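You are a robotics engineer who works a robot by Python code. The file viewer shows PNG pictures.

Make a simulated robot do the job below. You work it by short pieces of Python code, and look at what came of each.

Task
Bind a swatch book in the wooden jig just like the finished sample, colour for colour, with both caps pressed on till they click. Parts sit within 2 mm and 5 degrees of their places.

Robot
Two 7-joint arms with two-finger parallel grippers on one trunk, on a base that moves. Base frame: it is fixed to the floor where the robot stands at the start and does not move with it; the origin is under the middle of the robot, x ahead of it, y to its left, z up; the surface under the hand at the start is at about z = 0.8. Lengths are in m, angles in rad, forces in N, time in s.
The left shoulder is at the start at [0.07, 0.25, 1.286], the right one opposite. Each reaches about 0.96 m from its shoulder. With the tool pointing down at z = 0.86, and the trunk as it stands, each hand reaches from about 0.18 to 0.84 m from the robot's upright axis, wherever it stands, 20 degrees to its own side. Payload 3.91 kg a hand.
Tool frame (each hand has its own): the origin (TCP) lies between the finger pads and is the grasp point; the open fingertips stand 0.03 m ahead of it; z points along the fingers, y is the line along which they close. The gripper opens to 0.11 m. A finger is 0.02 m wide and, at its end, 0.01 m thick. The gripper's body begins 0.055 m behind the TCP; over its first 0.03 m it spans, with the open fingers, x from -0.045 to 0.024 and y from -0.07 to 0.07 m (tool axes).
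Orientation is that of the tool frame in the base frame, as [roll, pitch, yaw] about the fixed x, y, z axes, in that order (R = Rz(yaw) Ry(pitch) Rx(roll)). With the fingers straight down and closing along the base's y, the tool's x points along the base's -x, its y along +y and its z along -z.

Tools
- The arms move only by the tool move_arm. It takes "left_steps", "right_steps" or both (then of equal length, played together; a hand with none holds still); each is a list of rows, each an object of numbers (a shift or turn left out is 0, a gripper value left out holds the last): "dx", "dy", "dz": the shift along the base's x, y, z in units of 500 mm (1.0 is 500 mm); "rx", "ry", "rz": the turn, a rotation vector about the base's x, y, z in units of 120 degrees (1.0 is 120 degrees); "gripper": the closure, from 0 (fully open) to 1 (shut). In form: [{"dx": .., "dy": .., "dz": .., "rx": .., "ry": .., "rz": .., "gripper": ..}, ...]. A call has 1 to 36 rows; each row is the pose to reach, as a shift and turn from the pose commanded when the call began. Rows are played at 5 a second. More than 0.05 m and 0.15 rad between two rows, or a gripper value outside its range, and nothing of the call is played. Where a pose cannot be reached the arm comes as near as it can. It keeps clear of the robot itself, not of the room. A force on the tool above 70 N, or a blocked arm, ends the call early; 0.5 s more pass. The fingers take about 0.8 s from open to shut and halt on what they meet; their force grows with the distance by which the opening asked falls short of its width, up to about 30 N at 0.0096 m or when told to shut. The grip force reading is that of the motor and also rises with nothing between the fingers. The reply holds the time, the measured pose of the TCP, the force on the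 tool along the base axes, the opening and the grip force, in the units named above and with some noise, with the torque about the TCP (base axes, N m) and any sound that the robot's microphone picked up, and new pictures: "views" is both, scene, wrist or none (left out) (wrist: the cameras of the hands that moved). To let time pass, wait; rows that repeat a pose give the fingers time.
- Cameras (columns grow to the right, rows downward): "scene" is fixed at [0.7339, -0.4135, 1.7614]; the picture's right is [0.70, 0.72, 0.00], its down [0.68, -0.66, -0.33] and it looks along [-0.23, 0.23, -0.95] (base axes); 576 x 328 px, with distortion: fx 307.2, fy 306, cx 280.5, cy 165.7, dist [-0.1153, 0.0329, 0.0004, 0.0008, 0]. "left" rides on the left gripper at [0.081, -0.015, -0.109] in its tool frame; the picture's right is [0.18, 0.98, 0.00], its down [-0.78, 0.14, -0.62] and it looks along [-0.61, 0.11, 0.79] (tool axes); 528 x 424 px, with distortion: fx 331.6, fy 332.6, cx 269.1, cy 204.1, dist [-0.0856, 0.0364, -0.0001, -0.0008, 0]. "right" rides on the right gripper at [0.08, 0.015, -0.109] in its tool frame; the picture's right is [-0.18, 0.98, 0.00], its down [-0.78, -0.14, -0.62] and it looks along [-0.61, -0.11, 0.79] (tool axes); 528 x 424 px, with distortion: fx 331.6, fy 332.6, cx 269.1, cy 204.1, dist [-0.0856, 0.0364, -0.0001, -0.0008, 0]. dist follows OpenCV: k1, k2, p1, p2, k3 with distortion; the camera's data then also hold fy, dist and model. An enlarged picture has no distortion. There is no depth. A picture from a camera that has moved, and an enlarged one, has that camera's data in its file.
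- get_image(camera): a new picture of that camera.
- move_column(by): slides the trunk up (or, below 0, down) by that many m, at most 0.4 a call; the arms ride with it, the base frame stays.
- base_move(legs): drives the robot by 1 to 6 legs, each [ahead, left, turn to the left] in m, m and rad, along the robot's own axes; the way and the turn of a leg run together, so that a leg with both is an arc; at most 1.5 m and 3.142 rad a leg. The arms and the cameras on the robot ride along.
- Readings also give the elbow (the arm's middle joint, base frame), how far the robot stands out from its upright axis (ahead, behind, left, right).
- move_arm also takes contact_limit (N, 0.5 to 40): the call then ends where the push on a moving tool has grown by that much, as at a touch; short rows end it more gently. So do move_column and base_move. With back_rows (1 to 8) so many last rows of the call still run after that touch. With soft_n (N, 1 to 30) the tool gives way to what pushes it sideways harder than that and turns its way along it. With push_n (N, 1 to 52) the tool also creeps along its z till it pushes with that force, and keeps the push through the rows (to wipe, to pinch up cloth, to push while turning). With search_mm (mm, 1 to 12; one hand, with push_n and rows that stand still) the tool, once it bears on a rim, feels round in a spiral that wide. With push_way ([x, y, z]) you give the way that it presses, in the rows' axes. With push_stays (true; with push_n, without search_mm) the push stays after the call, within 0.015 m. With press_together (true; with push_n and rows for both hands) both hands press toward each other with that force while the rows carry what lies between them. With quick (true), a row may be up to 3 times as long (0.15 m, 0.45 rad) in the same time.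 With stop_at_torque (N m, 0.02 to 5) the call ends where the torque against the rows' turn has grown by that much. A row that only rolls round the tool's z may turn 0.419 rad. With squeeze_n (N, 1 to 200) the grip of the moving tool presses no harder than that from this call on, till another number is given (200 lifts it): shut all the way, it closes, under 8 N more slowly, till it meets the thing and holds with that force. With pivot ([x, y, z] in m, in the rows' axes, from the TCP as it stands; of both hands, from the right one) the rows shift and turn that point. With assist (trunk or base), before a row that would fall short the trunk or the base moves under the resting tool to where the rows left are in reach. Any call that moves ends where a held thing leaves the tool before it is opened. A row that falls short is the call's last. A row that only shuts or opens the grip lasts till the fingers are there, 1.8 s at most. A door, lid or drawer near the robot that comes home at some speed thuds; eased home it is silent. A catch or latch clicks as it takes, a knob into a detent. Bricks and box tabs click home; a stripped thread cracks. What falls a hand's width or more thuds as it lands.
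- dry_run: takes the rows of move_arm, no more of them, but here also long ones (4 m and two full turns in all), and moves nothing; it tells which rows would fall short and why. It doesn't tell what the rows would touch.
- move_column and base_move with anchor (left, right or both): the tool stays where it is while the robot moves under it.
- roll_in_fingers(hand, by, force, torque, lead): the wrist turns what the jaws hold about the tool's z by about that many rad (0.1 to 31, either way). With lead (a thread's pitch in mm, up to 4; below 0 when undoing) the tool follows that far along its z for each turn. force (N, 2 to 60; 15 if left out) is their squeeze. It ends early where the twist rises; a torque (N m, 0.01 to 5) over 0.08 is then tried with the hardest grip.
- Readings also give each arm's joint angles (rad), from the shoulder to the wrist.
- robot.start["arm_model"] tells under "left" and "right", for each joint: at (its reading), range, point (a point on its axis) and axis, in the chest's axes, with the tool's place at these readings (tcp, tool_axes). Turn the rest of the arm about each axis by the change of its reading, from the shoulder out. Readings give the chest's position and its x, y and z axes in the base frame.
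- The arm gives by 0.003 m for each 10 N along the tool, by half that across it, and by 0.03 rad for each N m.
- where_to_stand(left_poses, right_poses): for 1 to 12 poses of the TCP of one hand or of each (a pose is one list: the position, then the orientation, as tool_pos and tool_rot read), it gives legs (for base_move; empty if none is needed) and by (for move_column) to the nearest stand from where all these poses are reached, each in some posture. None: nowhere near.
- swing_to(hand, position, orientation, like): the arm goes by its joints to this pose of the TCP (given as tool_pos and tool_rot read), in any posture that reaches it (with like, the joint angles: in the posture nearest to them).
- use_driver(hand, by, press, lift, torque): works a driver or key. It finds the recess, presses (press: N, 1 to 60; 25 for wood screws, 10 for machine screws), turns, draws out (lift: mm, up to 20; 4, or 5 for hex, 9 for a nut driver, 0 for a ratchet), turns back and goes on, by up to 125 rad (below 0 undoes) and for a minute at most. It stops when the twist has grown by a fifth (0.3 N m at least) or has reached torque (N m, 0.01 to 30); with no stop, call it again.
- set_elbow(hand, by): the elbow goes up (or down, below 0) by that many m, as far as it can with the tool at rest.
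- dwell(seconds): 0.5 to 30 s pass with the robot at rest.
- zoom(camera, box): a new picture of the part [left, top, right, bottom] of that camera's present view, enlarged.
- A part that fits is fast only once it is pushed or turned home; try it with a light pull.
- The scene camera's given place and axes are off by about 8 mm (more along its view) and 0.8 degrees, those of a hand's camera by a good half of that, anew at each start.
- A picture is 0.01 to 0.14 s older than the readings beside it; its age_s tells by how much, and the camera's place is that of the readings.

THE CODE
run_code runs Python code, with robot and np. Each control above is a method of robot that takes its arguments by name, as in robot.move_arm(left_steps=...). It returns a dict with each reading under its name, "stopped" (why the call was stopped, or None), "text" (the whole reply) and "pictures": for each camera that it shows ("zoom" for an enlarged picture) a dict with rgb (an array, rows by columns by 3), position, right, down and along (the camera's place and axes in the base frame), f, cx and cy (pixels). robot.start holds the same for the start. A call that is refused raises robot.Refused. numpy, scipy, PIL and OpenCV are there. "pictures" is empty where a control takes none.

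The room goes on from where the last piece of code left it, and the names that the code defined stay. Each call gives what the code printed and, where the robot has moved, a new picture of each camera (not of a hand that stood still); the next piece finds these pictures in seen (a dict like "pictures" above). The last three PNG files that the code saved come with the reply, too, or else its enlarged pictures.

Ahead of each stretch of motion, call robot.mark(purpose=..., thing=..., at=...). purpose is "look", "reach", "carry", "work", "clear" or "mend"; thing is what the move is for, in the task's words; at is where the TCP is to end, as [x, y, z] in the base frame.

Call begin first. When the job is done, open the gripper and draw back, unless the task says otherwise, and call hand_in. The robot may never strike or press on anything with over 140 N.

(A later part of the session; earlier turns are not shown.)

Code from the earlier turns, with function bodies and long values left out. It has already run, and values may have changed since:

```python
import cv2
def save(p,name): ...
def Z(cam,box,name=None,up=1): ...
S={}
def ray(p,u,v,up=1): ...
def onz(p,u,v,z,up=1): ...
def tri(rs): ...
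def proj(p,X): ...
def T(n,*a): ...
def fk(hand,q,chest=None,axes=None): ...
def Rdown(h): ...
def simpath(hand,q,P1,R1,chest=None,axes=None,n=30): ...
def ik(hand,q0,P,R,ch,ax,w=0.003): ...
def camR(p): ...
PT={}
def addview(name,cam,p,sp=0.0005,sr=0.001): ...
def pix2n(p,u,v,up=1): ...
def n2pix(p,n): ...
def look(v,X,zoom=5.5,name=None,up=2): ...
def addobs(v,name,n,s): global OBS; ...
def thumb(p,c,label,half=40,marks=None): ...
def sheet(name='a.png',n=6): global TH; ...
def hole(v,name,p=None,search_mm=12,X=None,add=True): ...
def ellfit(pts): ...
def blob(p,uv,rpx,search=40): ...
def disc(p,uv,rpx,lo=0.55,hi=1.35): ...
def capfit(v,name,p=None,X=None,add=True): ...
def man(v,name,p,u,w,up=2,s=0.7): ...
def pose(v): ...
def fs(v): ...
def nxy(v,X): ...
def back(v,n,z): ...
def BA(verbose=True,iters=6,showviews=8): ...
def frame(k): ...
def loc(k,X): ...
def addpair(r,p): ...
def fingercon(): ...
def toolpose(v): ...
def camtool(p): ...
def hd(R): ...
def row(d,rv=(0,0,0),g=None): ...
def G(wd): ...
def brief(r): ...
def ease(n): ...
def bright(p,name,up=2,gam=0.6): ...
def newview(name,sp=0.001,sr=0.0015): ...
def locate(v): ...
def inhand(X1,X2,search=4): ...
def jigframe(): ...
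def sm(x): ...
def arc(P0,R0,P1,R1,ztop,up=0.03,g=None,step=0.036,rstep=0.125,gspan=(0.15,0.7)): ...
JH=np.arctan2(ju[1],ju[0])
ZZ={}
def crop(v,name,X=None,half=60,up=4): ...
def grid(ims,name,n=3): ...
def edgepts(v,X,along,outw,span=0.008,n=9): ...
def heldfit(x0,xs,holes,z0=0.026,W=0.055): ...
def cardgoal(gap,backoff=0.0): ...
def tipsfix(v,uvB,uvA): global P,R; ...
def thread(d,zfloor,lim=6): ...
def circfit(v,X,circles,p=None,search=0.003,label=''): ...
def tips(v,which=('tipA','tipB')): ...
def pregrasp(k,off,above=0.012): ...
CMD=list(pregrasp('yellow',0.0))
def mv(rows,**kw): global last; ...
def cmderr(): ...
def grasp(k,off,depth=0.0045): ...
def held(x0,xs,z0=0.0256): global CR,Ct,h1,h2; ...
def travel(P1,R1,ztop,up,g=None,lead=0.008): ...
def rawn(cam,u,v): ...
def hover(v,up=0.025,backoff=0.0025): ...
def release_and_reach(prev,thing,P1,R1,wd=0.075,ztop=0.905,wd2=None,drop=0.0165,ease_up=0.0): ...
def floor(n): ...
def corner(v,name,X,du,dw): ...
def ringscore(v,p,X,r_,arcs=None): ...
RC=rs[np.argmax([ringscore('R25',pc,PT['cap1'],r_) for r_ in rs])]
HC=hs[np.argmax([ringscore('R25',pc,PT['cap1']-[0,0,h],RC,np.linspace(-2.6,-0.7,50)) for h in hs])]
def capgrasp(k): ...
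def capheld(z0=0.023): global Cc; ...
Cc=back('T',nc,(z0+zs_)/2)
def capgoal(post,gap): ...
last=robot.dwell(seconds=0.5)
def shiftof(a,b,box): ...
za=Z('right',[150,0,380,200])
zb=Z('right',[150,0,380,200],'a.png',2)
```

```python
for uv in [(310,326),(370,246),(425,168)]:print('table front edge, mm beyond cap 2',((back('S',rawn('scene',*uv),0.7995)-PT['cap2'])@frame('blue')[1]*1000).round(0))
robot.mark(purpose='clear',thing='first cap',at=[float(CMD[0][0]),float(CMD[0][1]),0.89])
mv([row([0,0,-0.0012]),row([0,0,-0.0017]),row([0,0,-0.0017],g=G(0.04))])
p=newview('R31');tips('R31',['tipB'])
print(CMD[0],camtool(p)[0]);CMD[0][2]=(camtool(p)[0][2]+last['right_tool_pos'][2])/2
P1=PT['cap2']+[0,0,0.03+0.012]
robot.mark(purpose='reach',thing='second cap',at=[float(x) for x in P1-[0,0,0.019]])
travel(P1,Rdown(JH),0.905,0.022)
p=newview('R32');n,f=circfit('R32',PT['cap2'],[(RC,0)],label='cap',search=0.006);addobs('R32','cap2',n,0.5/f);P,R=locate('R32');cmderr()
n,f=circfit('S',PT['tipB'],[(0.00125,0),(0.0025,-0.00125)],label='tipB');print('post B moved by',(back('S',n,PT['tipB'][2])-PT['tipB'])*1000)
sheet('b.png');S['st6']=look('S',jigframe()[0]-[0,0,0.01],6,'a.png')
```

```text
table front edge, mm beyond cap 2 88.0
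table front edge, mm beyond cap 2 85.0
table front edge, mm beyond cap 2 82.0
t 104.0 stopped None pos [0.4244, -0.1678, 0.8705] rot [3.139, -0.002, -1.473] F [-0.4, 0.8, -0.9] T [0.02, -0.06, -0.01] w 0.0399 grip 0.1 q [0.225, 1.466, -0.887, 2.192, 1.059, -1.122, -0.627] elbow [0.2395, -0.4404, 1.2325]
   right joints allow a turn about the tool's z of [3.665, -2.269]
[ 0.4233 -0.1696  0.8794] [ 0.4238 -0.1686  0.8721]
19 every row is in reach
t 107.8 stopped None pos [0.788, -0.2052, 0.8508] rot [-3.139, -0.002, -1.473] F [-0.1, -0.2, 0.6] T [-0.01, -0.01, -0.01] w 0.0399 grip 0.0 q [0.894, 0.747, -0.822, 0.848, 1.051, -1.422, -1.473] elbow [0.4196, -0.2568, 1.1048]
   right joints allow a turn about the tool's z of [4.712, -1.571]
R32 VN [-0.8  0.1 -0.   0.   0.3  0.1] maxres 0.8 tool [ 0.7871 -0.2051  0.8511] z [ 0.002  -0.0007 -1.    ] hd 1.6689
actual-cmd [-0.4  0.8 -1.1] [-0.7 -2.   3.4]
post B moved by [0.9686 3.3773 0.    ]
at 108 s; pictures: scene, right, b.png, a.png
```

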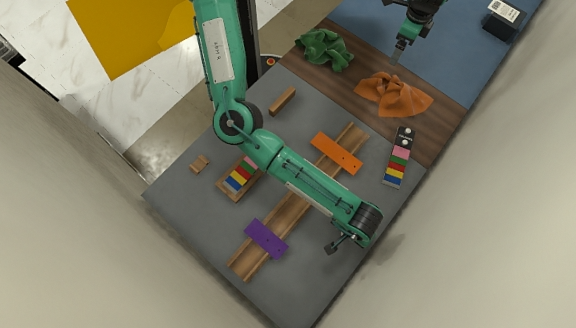

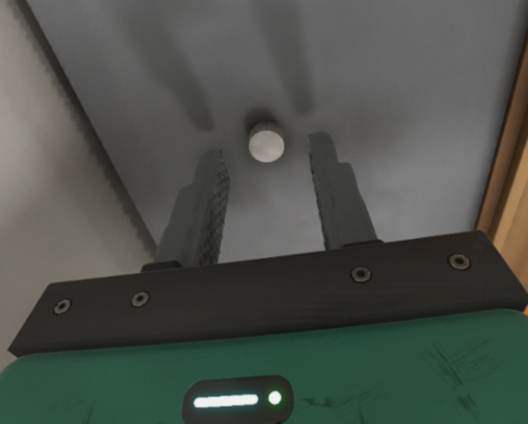

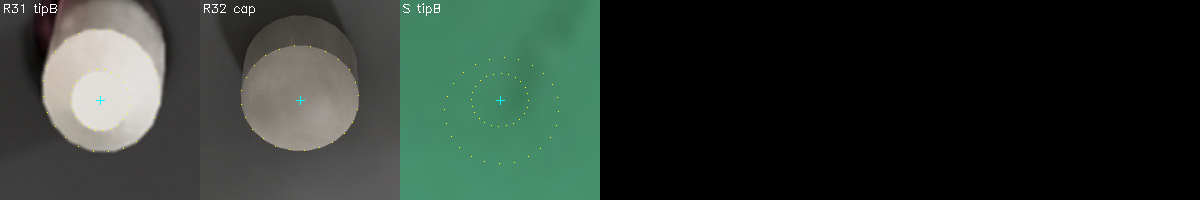

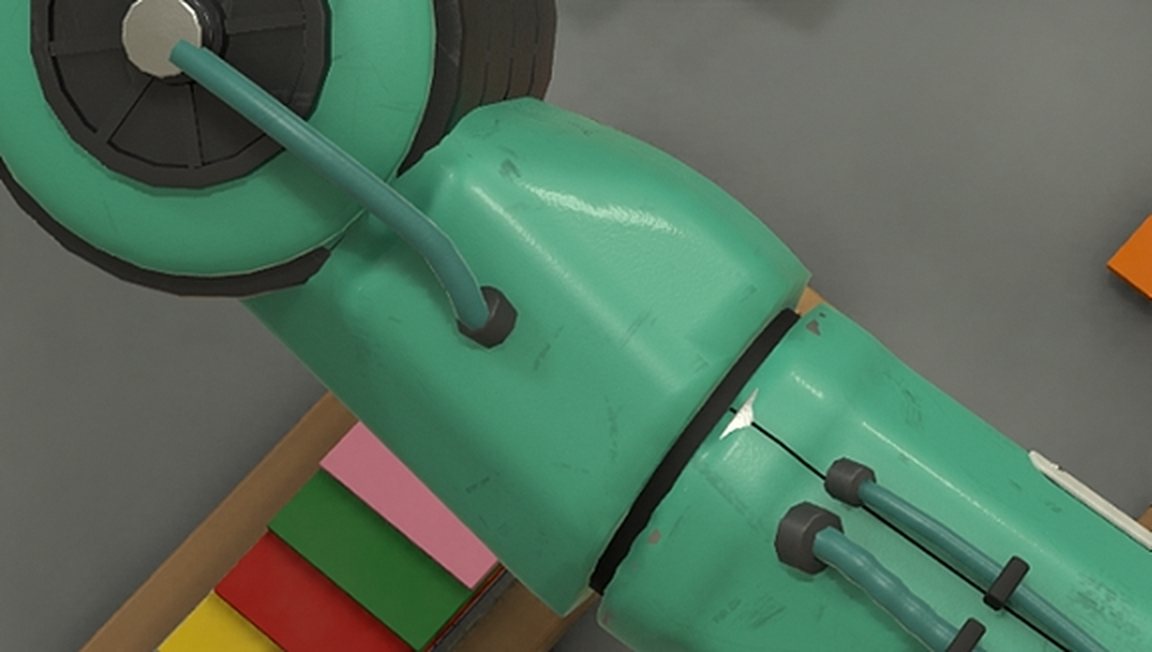

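```python
capgrasp('cap2')
p=newview('R33');z0=(camtool(p)[0][2]+last['right_tool_pos'][2])/2-PT['cap2'][2];nc,zs_=capheld(z0);Cc=back('T',nc,zs_-0.0001);sheet('b.png')
assert 0.014<last['right_width']<0.019 and abs(z0-zs_)<0.0025
robot.mark(purpose='carry',thing='second cap',at=[float(x) for x in capgoal('tipB',0)[0]])
travel(*capgoal('tipB',0.007),0.91,0.03)
p=newview('R34');PT['capA']=PT['tipA']+[0,0,HC-0.0061]
nA,f=circfit('R34',PT['capA'],[(RC,0)],label='capA');sheet('c.png')
grid([crop('R34',k) for k in ['k1','k2']]+[crop('R34','tipB',PT['tipB']-[0,0,0.007])],'a.png',3)
```

```text
[ 0.0002 -0.0004 -0.0185]
t 109.5 stopped None pos [0.7871, -0.2045, 0.8318] rot [-3.141, -0.002, -1.473] F [0.6, -0.4, 0.3] T [-0.03, 0.02, -0.01] w 0.0168 grip 30.2 q [0.887, 0.721, -0.824, 0.796, 1.044, -1.389, -1.494] elbow [0.424, -0.2481, 1.1006]
   left_mean force [-0.24, -0.09, -0.16]
   right_mean force [0.04, 0.14, 0.18]
   right joints allow a turn about the tool's z of [4.712, -1.396]
cap by size [ 1.4484  0.0499 22.0453] by height [ 1.9913  0.1586 21.1453]
20 every row is in reach
t 113.6 stopped None pos [0.4268, -0.2091, 0.8837] rot [-3.141, 0.0, -1.473] F [-0.4, -0.4, 0.0] T [0.03, 0.0, -0.01] w 0.0168 grip 30.0 q [0.164, 1.588, -0.855, 2.162, 1.148, -1.0, -0.717] elbow [0.2294, -0.448, 1.2799]
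   right joints allow a turn about the tool's z of [3.665, -2.269]
at 114 s; pictures: scene, right, b.png, c.png, a.png
```

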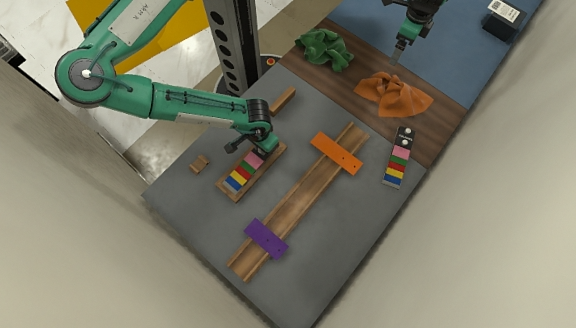

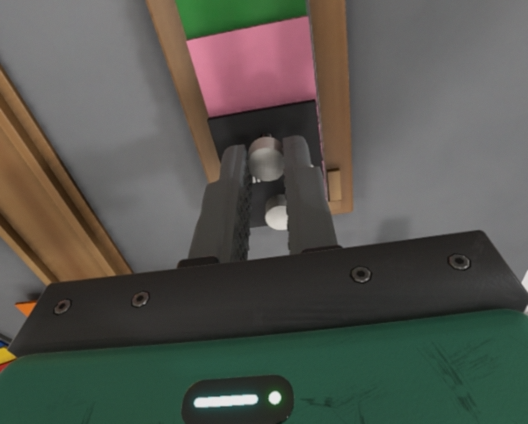

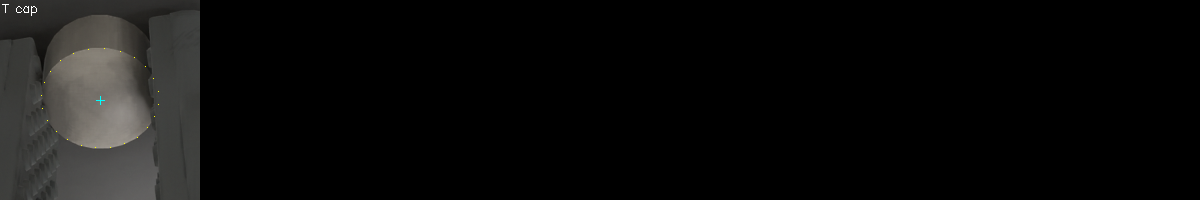

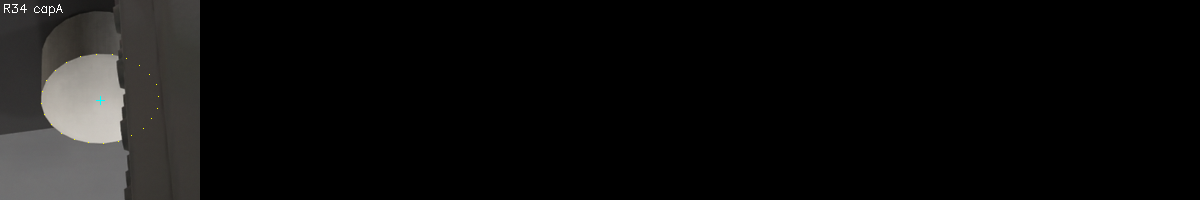

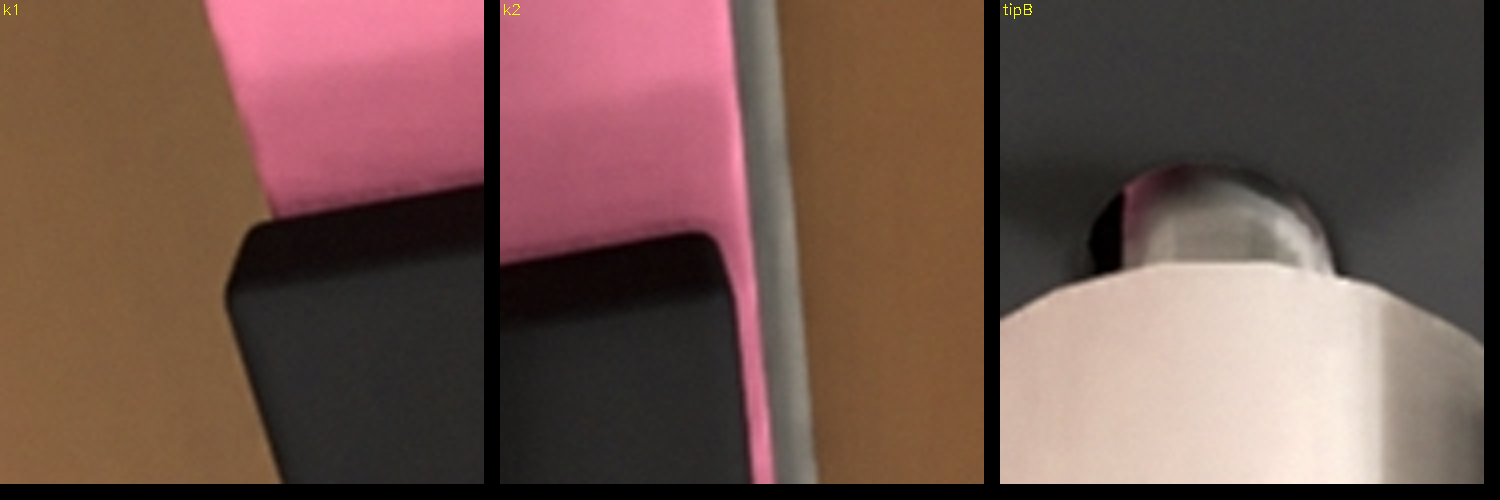

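```python
for k,uv in dict(k1=(224,297),k2=(234,288)).items():addobs('R34',k,pix2n(ZZ['R34',k],*uv,4),1.5/ZZ['R34',k]['f'])
addobs('R34','capA',nA,3/f)
P,R=locate('R34');cmderr();print('post foot predicted',n2pix(ZZ['R34','tipB'],nxy('R34',PT['tipB']-[0,0,0.007]))*4+1.5)
nc,zs_=capheld(Cc[2]);TH=[]
d=PT['tipB']-(P+R@(Cc+[0,0,HC]));print('cap mouth to tip',d*1000)
assert np.linalg.norm(d[:2])<0.0035
zs=[d[2]*0.25,d[2]*0.55,d[2]*0.85,d[2]-0.001,d[2]-0.0025,d[2]-0.004,d[2]-0.0055,d[2]-0.007]
mv([row([d[0],d[1],z]) for z in zs],contact_limit=6)
p=newview('R35');nA,f=circfit('R35',PT['capA'],[(RC,0)],label='capA');addobs('R35','capA',nA,3/f);P,R=locate('R35');print('cap mouth to tip',(PT['tipB']-(P+R@(Cc+[0,0,HC])))*1000);sheet()
```

```text
R34 VN [-0.3 -0.7 -1.  -0.4  0.3 -0.3] maxres 1.0 tool [ 0.4278 -0.2103  0.8823] z [ 0.0018  0.0005 -1.    ] hd 1.6677
actual-cmd [ 0.1  1.7 -1.4] [ 0.5 -1.8  2.2]
post foot predicted [227.9481 292.2344]
cap by size [ 1.7067  0.1103 21.6453] by height [ 1.5258  0.0741 21.9453]
cap mouth to tip [-0.1945 -1.7495 -5.6282]
t 116.0 stopped stopped in row 8 (right hand): the force on the tool changed by as much as was asked; the commanded pose now lies on the row's line, as far along as the tool got pos [0.4287, -0.2115, 0.873] rot [-3.141, -0.002, -1.473] F [-1.0, -0.1, 1.9] T [-0.01, 0.02, 0.01] w 0.0168 grip 30.0 q [0.155, 1.571, -0.862, 2.142, 1.133, -0.991, -0.723] elbow [0.2302, -0.4469, 1.2748]
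   right joints allow a turn about the tool's z of [3.665, -2.269]
   stopped in row 8 (right hand) the force on the tool changed by as much as was asked; the commanded pose now lies on the row's line, as far along as the tool got
R35 VN [ 0.3 -0.2 -0.2 -0.1 -0.1 -0.1] maxres 0.3 tool [ 0.4281 -0.2123  0.8718] z [ 0.0005  0.0005 -1.    ] hd 1.6693
cap mouth to tip [-0.4444  0.2471  4.8347]
at 116 s; pictures: scene, right, a.png
```

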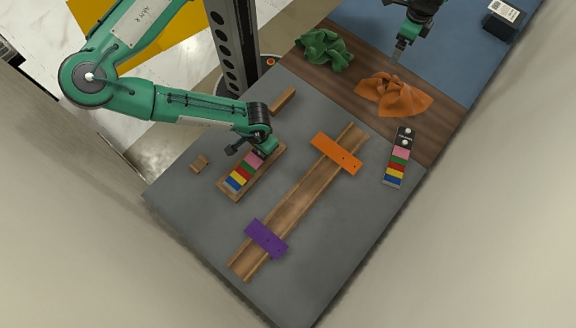

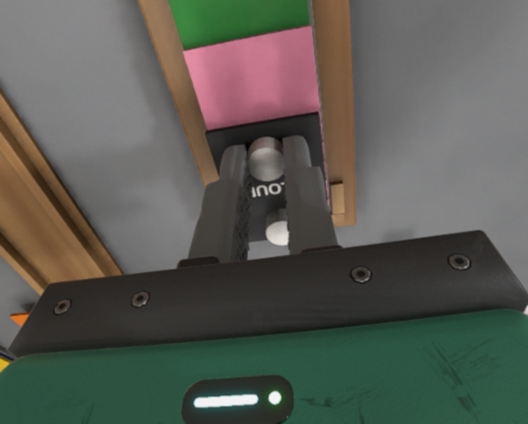

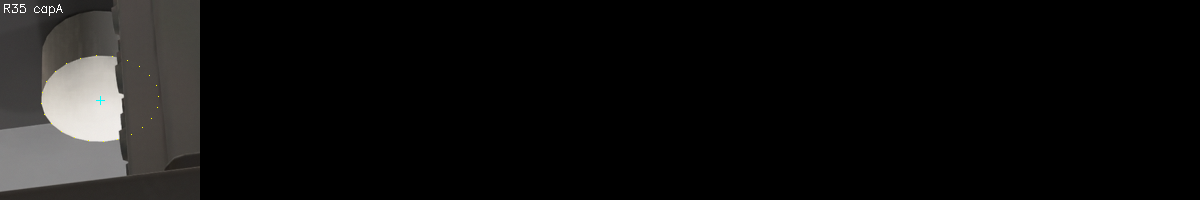

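```python
robot.mark(purpose='work',thing='second cap',at=[float(x) for x in P-[0,0,0.0015]])
mv([row([0,0,0])]*7,push_n=25)
if 'heard' in last:
    up=min(0.0095,last['right_contact_force'][2]/2620)
    mv([row([0,0,up*s]) for s in (0.25,0.55,0.82,1,1,1)])
    za=Z('right',[160,80,390,265],'a.png',2)
```

```text
t 117.5 stopped None pos [0.4285, -0.2122, 0.8712] rot [-3.14, -0.005, -1.473] F [-5.1, -2.5, 24.8] T [-0.08, 0.12, -0.02] w 0.0168 grip 29.7 q [0.154, 1.56, -0.862, 2.133, 1.127, -0.997, -0.724] elbow [0.2292, -0.4495, 1.2723]
   left_mean force [0.06, 0.05, 0.09]
   right_mean force [-3.42, -2.01, 20.31]
   right joints allow a turn about the tool's z of [3.665, -2.269]
   heard snap
t 118.8 stopped None pos [0.4284, -0.2125, 0.8714] rot [-3.141, 0.0, -1.473] F [0.2, 1.7, 2.5] T [0.04, 0.0, -0.02] w 0.0168 grip 30.0 q [0.152, 1.571, -0.864, 2.142, 1.127, -0.984, -0.721] elbow [0.2318, -0.4475, 1.2751]
   left_mean force [-0.08, 0.09, 0.15]
   right_mean force [0.16, 1.41, 2.29]
   right joints allow a turn about the tool's z of [3.665, -2.269]
at 119 s; pictures: scene, a.png
```

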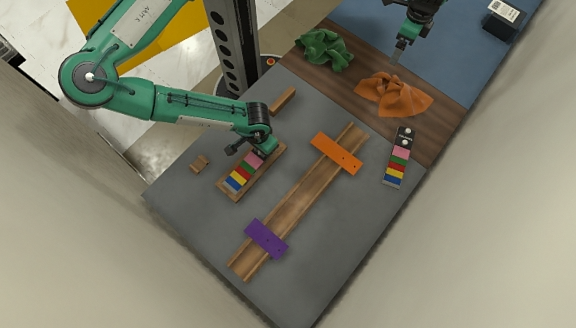

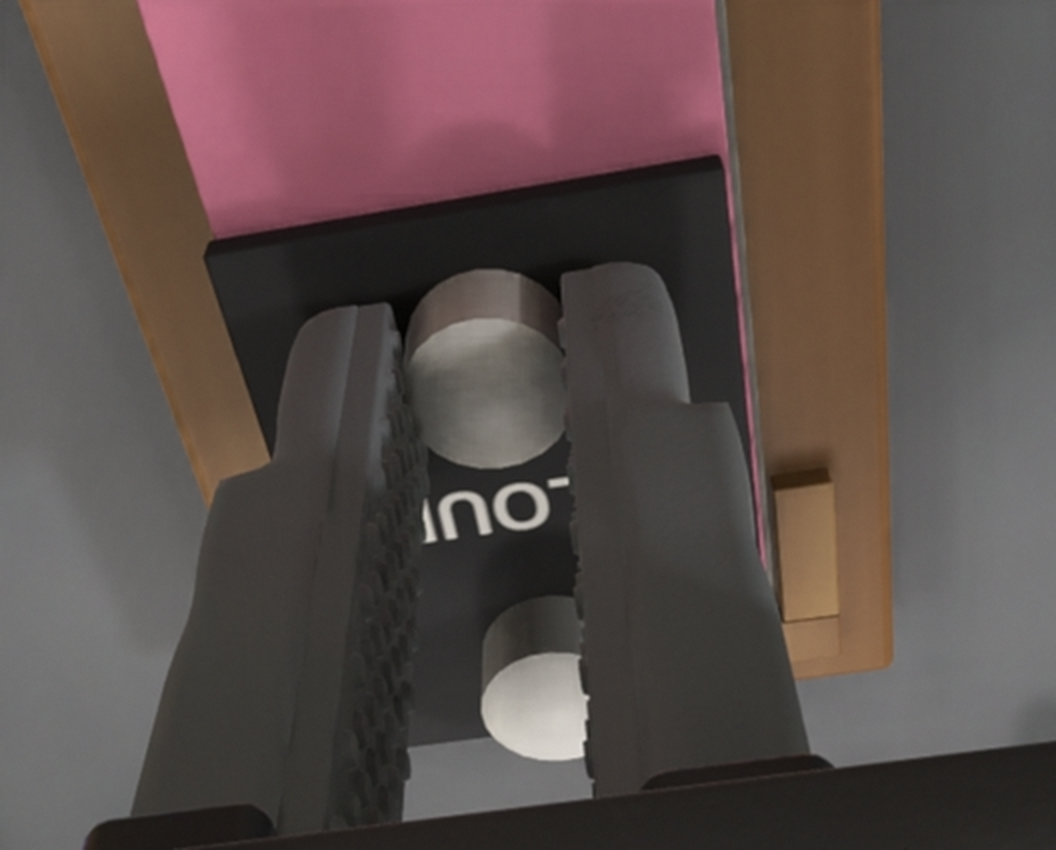

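```python
mv([row([0,0,z]) for z in (0.0013,0.0024,0.0024,0.0024)])
zb=Z('right',[160,80,390,265],'a.png',2)
for nme,bx in dict(text=(216,236,280,275),covercorner=(95,110,150,145),jig=(385,225,455,345),cap=(215,125,275,230)).items():print(nme,shiftof(za,zb,bx))
```

```text
t 119.7 stopped None pos [0.4275, -0.2125, 0.8711] rot [-3.141, 0.001, -1.473] F [-0.1, 0.4, -1.3] T [0.07, -0.05, 0.01] w 0.0168 grip 30.0 q [0.152, 1.574, -0.864, 2.143, 1.133, -0.983, -0.723] elbow [0.2299, -0.4498, 1.2769]
   left_mean force [-0.21, 0.03, -0.14]
   right_mean force [-0.59, 0.68, -1.64]
   right joints allow a turn about the tool's z of [3.665, -2.269]
text [0.07 0.33]
covercorner [ 0.17 -0.01]
jig [-1.4  -1.55]
cap [-0.   -0.03]
at 120 s; pictures: scene, a.png
```

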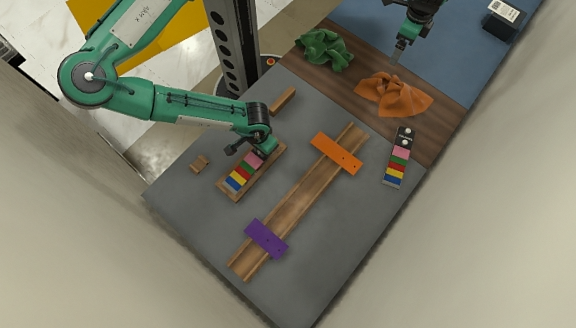

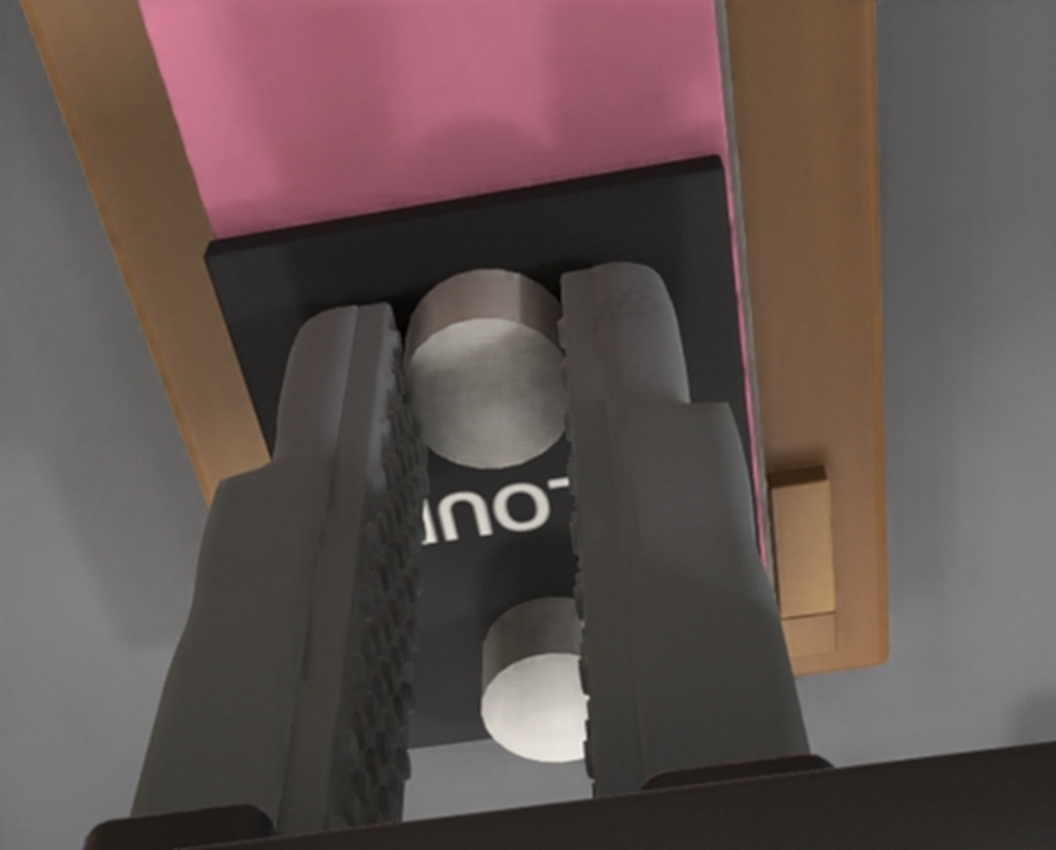

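```python
Pend=np.array([0.36,-0.30,1.01])
robot.mark(purpose='clear',thing='swatch book',at=[float(x) for x in Pend])
mv([row([0,0,-0.0013]),row([0,0,-0.0018]),row([0,0,-0.0018],g=G(0.05))])
CMD[0]=np.array(last['right_tool_pos']);d=Pend-CMD[0]
rows=[row([d[0]*a,d[1]*a,d[2]*b],g=G(0.05) if b<0.1 else 0) for a,b in [(0,0.06),(0,0.2),(0.12,0.4),(0.35,0.6),(0.6,0.78),(0.82,0.91),(0.95,0.98),(1,1)]]
t=robot.dry_run(right_steps=rows)['text'];assert 'every row' in t,t
mv(rows)
p=newview('R36')
A=look('S',jigframe()[0]-jigframe()[1]*0.065-[0,0,0.02],3.8,'a.png')
B=look('R36',jigframe()[0]-jigframe()[1]*0.05-[0,0,0.015],2.3,'b.png')
for k in 'AB':
    X=PT['tip'+k]+[0,0,HC-0.0061];rs=[]
    for v in ['S','R36']:
        n,f=circfit(v,X,[(RC,0)],label='cap'+k,search=0.005);o=pose(v)[0];dd=back(v,n,X[2])-o;rs.append((o,dd/np.linalg.norm(dd)));print(k,v,((back(v,n,X[2])-X)*1000).round(2))
TH=[]
look('R36',jigframe()[0]-[0,0,0.012],5,'c.png');
```

```text
t 120.6 stopped None pos [0.4291, -0.2115, 0.8702] rot [-3.138, -0.006, -1.474] F [-0.9, -0.5, -0.6] T [0.0, -0.02, 0.03] w 0.0498 grip 0.1 q [0.152, 1.569, -0.864, 2.142, 1.121, -0.99, -0.714] elbow [0.2314, -0.4457, 1.2715]
   right joints allow a turn about the tool's z of [3.665, -2.269]
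t 122.6 stopped None pos [0.359, -0.3001, 1.0114] rot [-3.137, -0.003, -1.472] F [-0.2, -0.3, 0.0] T [0.0, 0.0, 0.01] w 0.1101 grip 0.1 q [0.276, 2.183, -1.086, 2.327, 1.581, -0.649, -1.1] elbow [0.1553, -0.4009, 1.4984]
   right joints allow a turn about the tool's z of [4.014, -1.92]
A S [ 0.08 -0.22  0.  ]
A R36 [-0.09  0.42  0.  ]
B S [ 0.11 -0.25  0.  ]
B R36 [-0.05  0.39  0.  ]
at 123 s; pictures: scene, right, a.png, b.png, c.png
```

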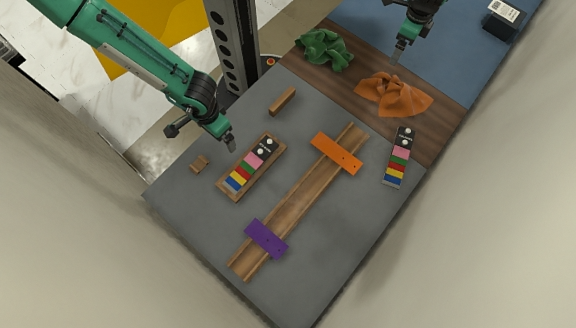

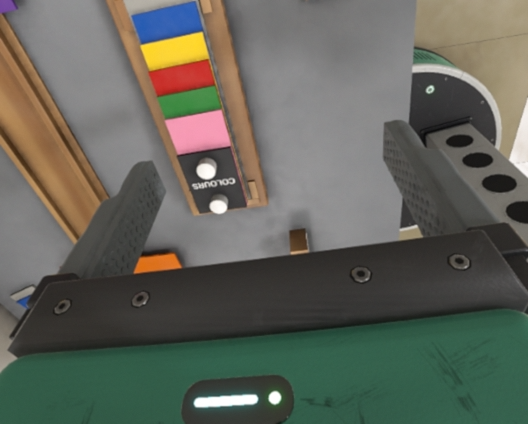

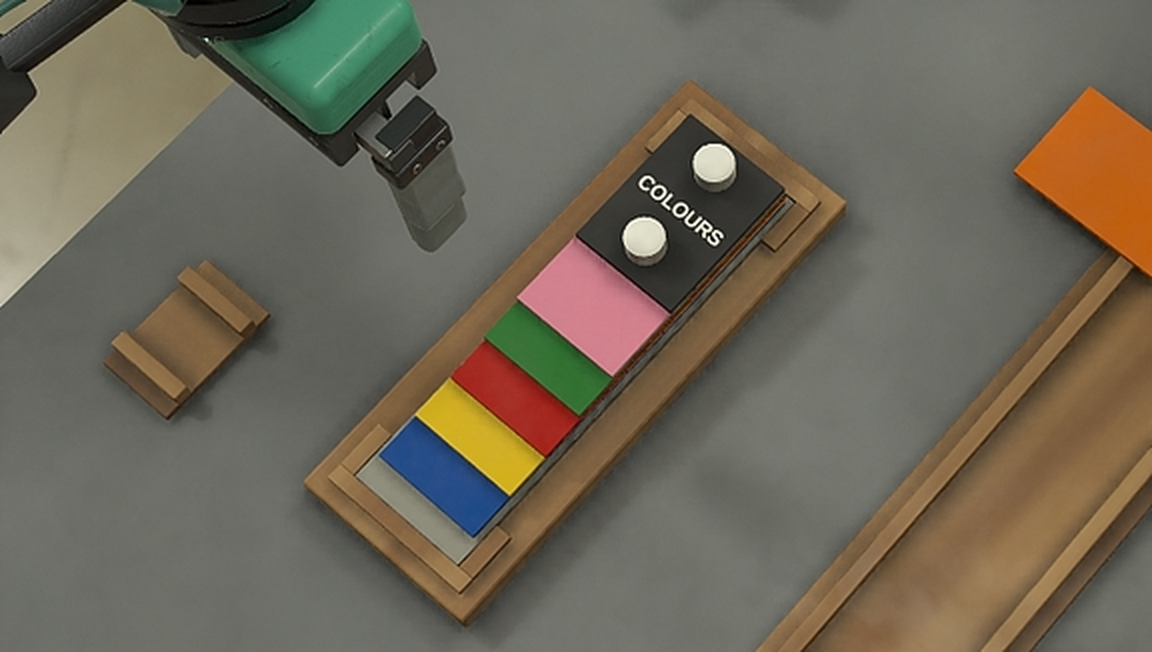

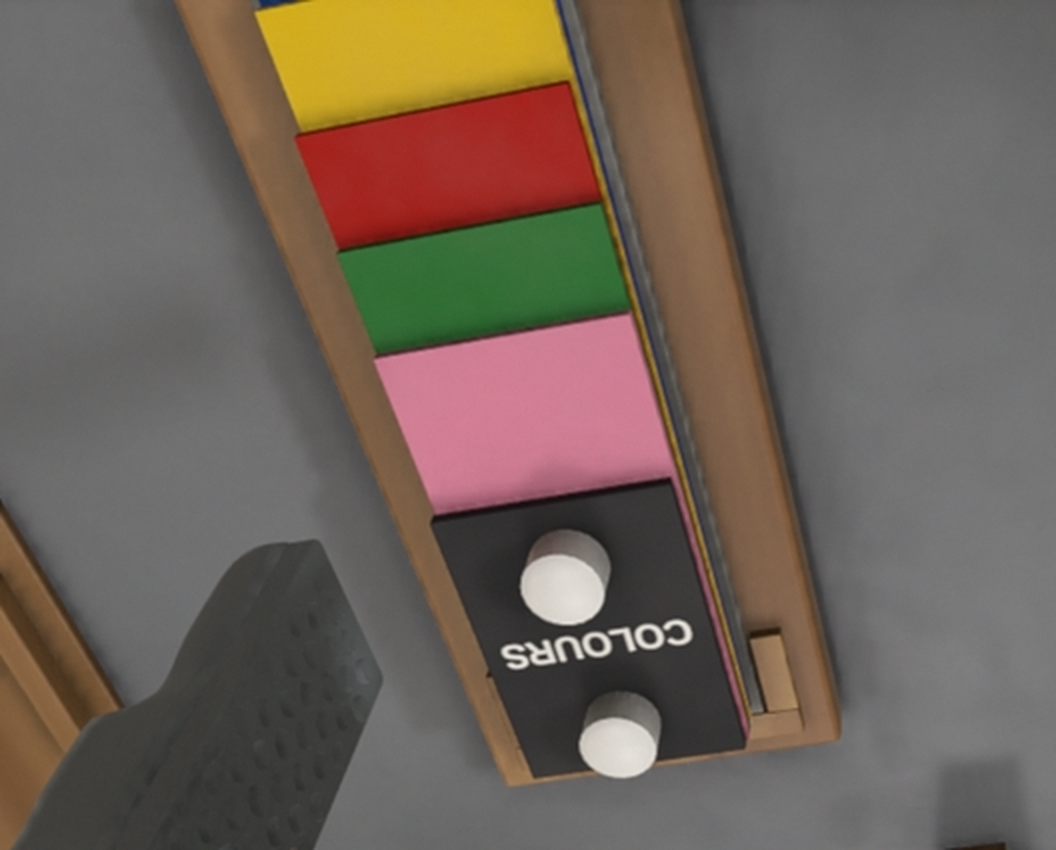

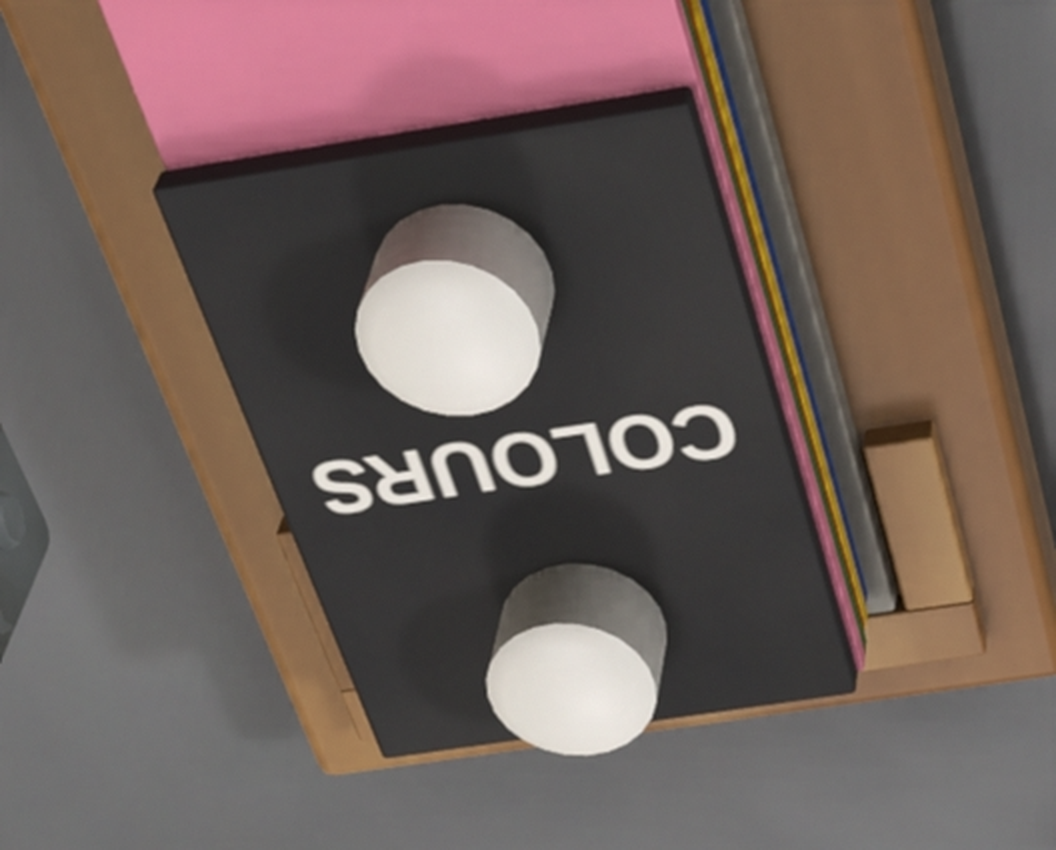

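```python
J,ju,jw=jigframe()
for i,(k,L,uvs) in enumerate([('grey',None,[(358,472),(462,562)]),('blue',200,[(380,453),(474,535)]),('yellow',178,[(417,415),(510,494)]),('red',156,[(452,377),(545,454)]),('green',134,[(486,338),(580,413)]),('pink',112,[(518,299),(613,375)]),('cover',75,[(576,235),(669,310)])]):
    z=PT['g1'][2]+0.003*i+(0.001 if k=='cover' else 0);X=np.array([back('S',pix2n(A,*uv,2),z)-J for uv in uvs]);m=X.mean(0)
    print(k,'tail along',round(m@ju*1000,1),'wanted',None if L is None else 37.5-L,'tail sideways',round(m@jw*1000,1),'deg',round(np.degrees(np.arctan2(m@jw,-(m@ju))),2))
```

```text
grey tail along -173.6 wanted None tail sideways -0.1 deg -0.03
blue tail along -162.0 wanted -162.5 tail sideways 0.4 deg 0.16
yellow tail along -139.7 wanted -140.5 tail sideways -0.3 deg -0.12
red tail along -118.0 wanted -118.5 tail sideways -0.7 deg -0.33
green tail along -96.0 wanted -96.5 tail sideways -0.6 deg -0.36
pink tail along -74.8 wanted -74.5 tail sideways -0.3 deg -0.24
cover tail along -38.2 wanted -37.5 tail sideways -0.3 deg -0.52
at 123 s; pictures: none, as the robot has not moved
```

Request:
hand_in()

```text
Handed in.
```

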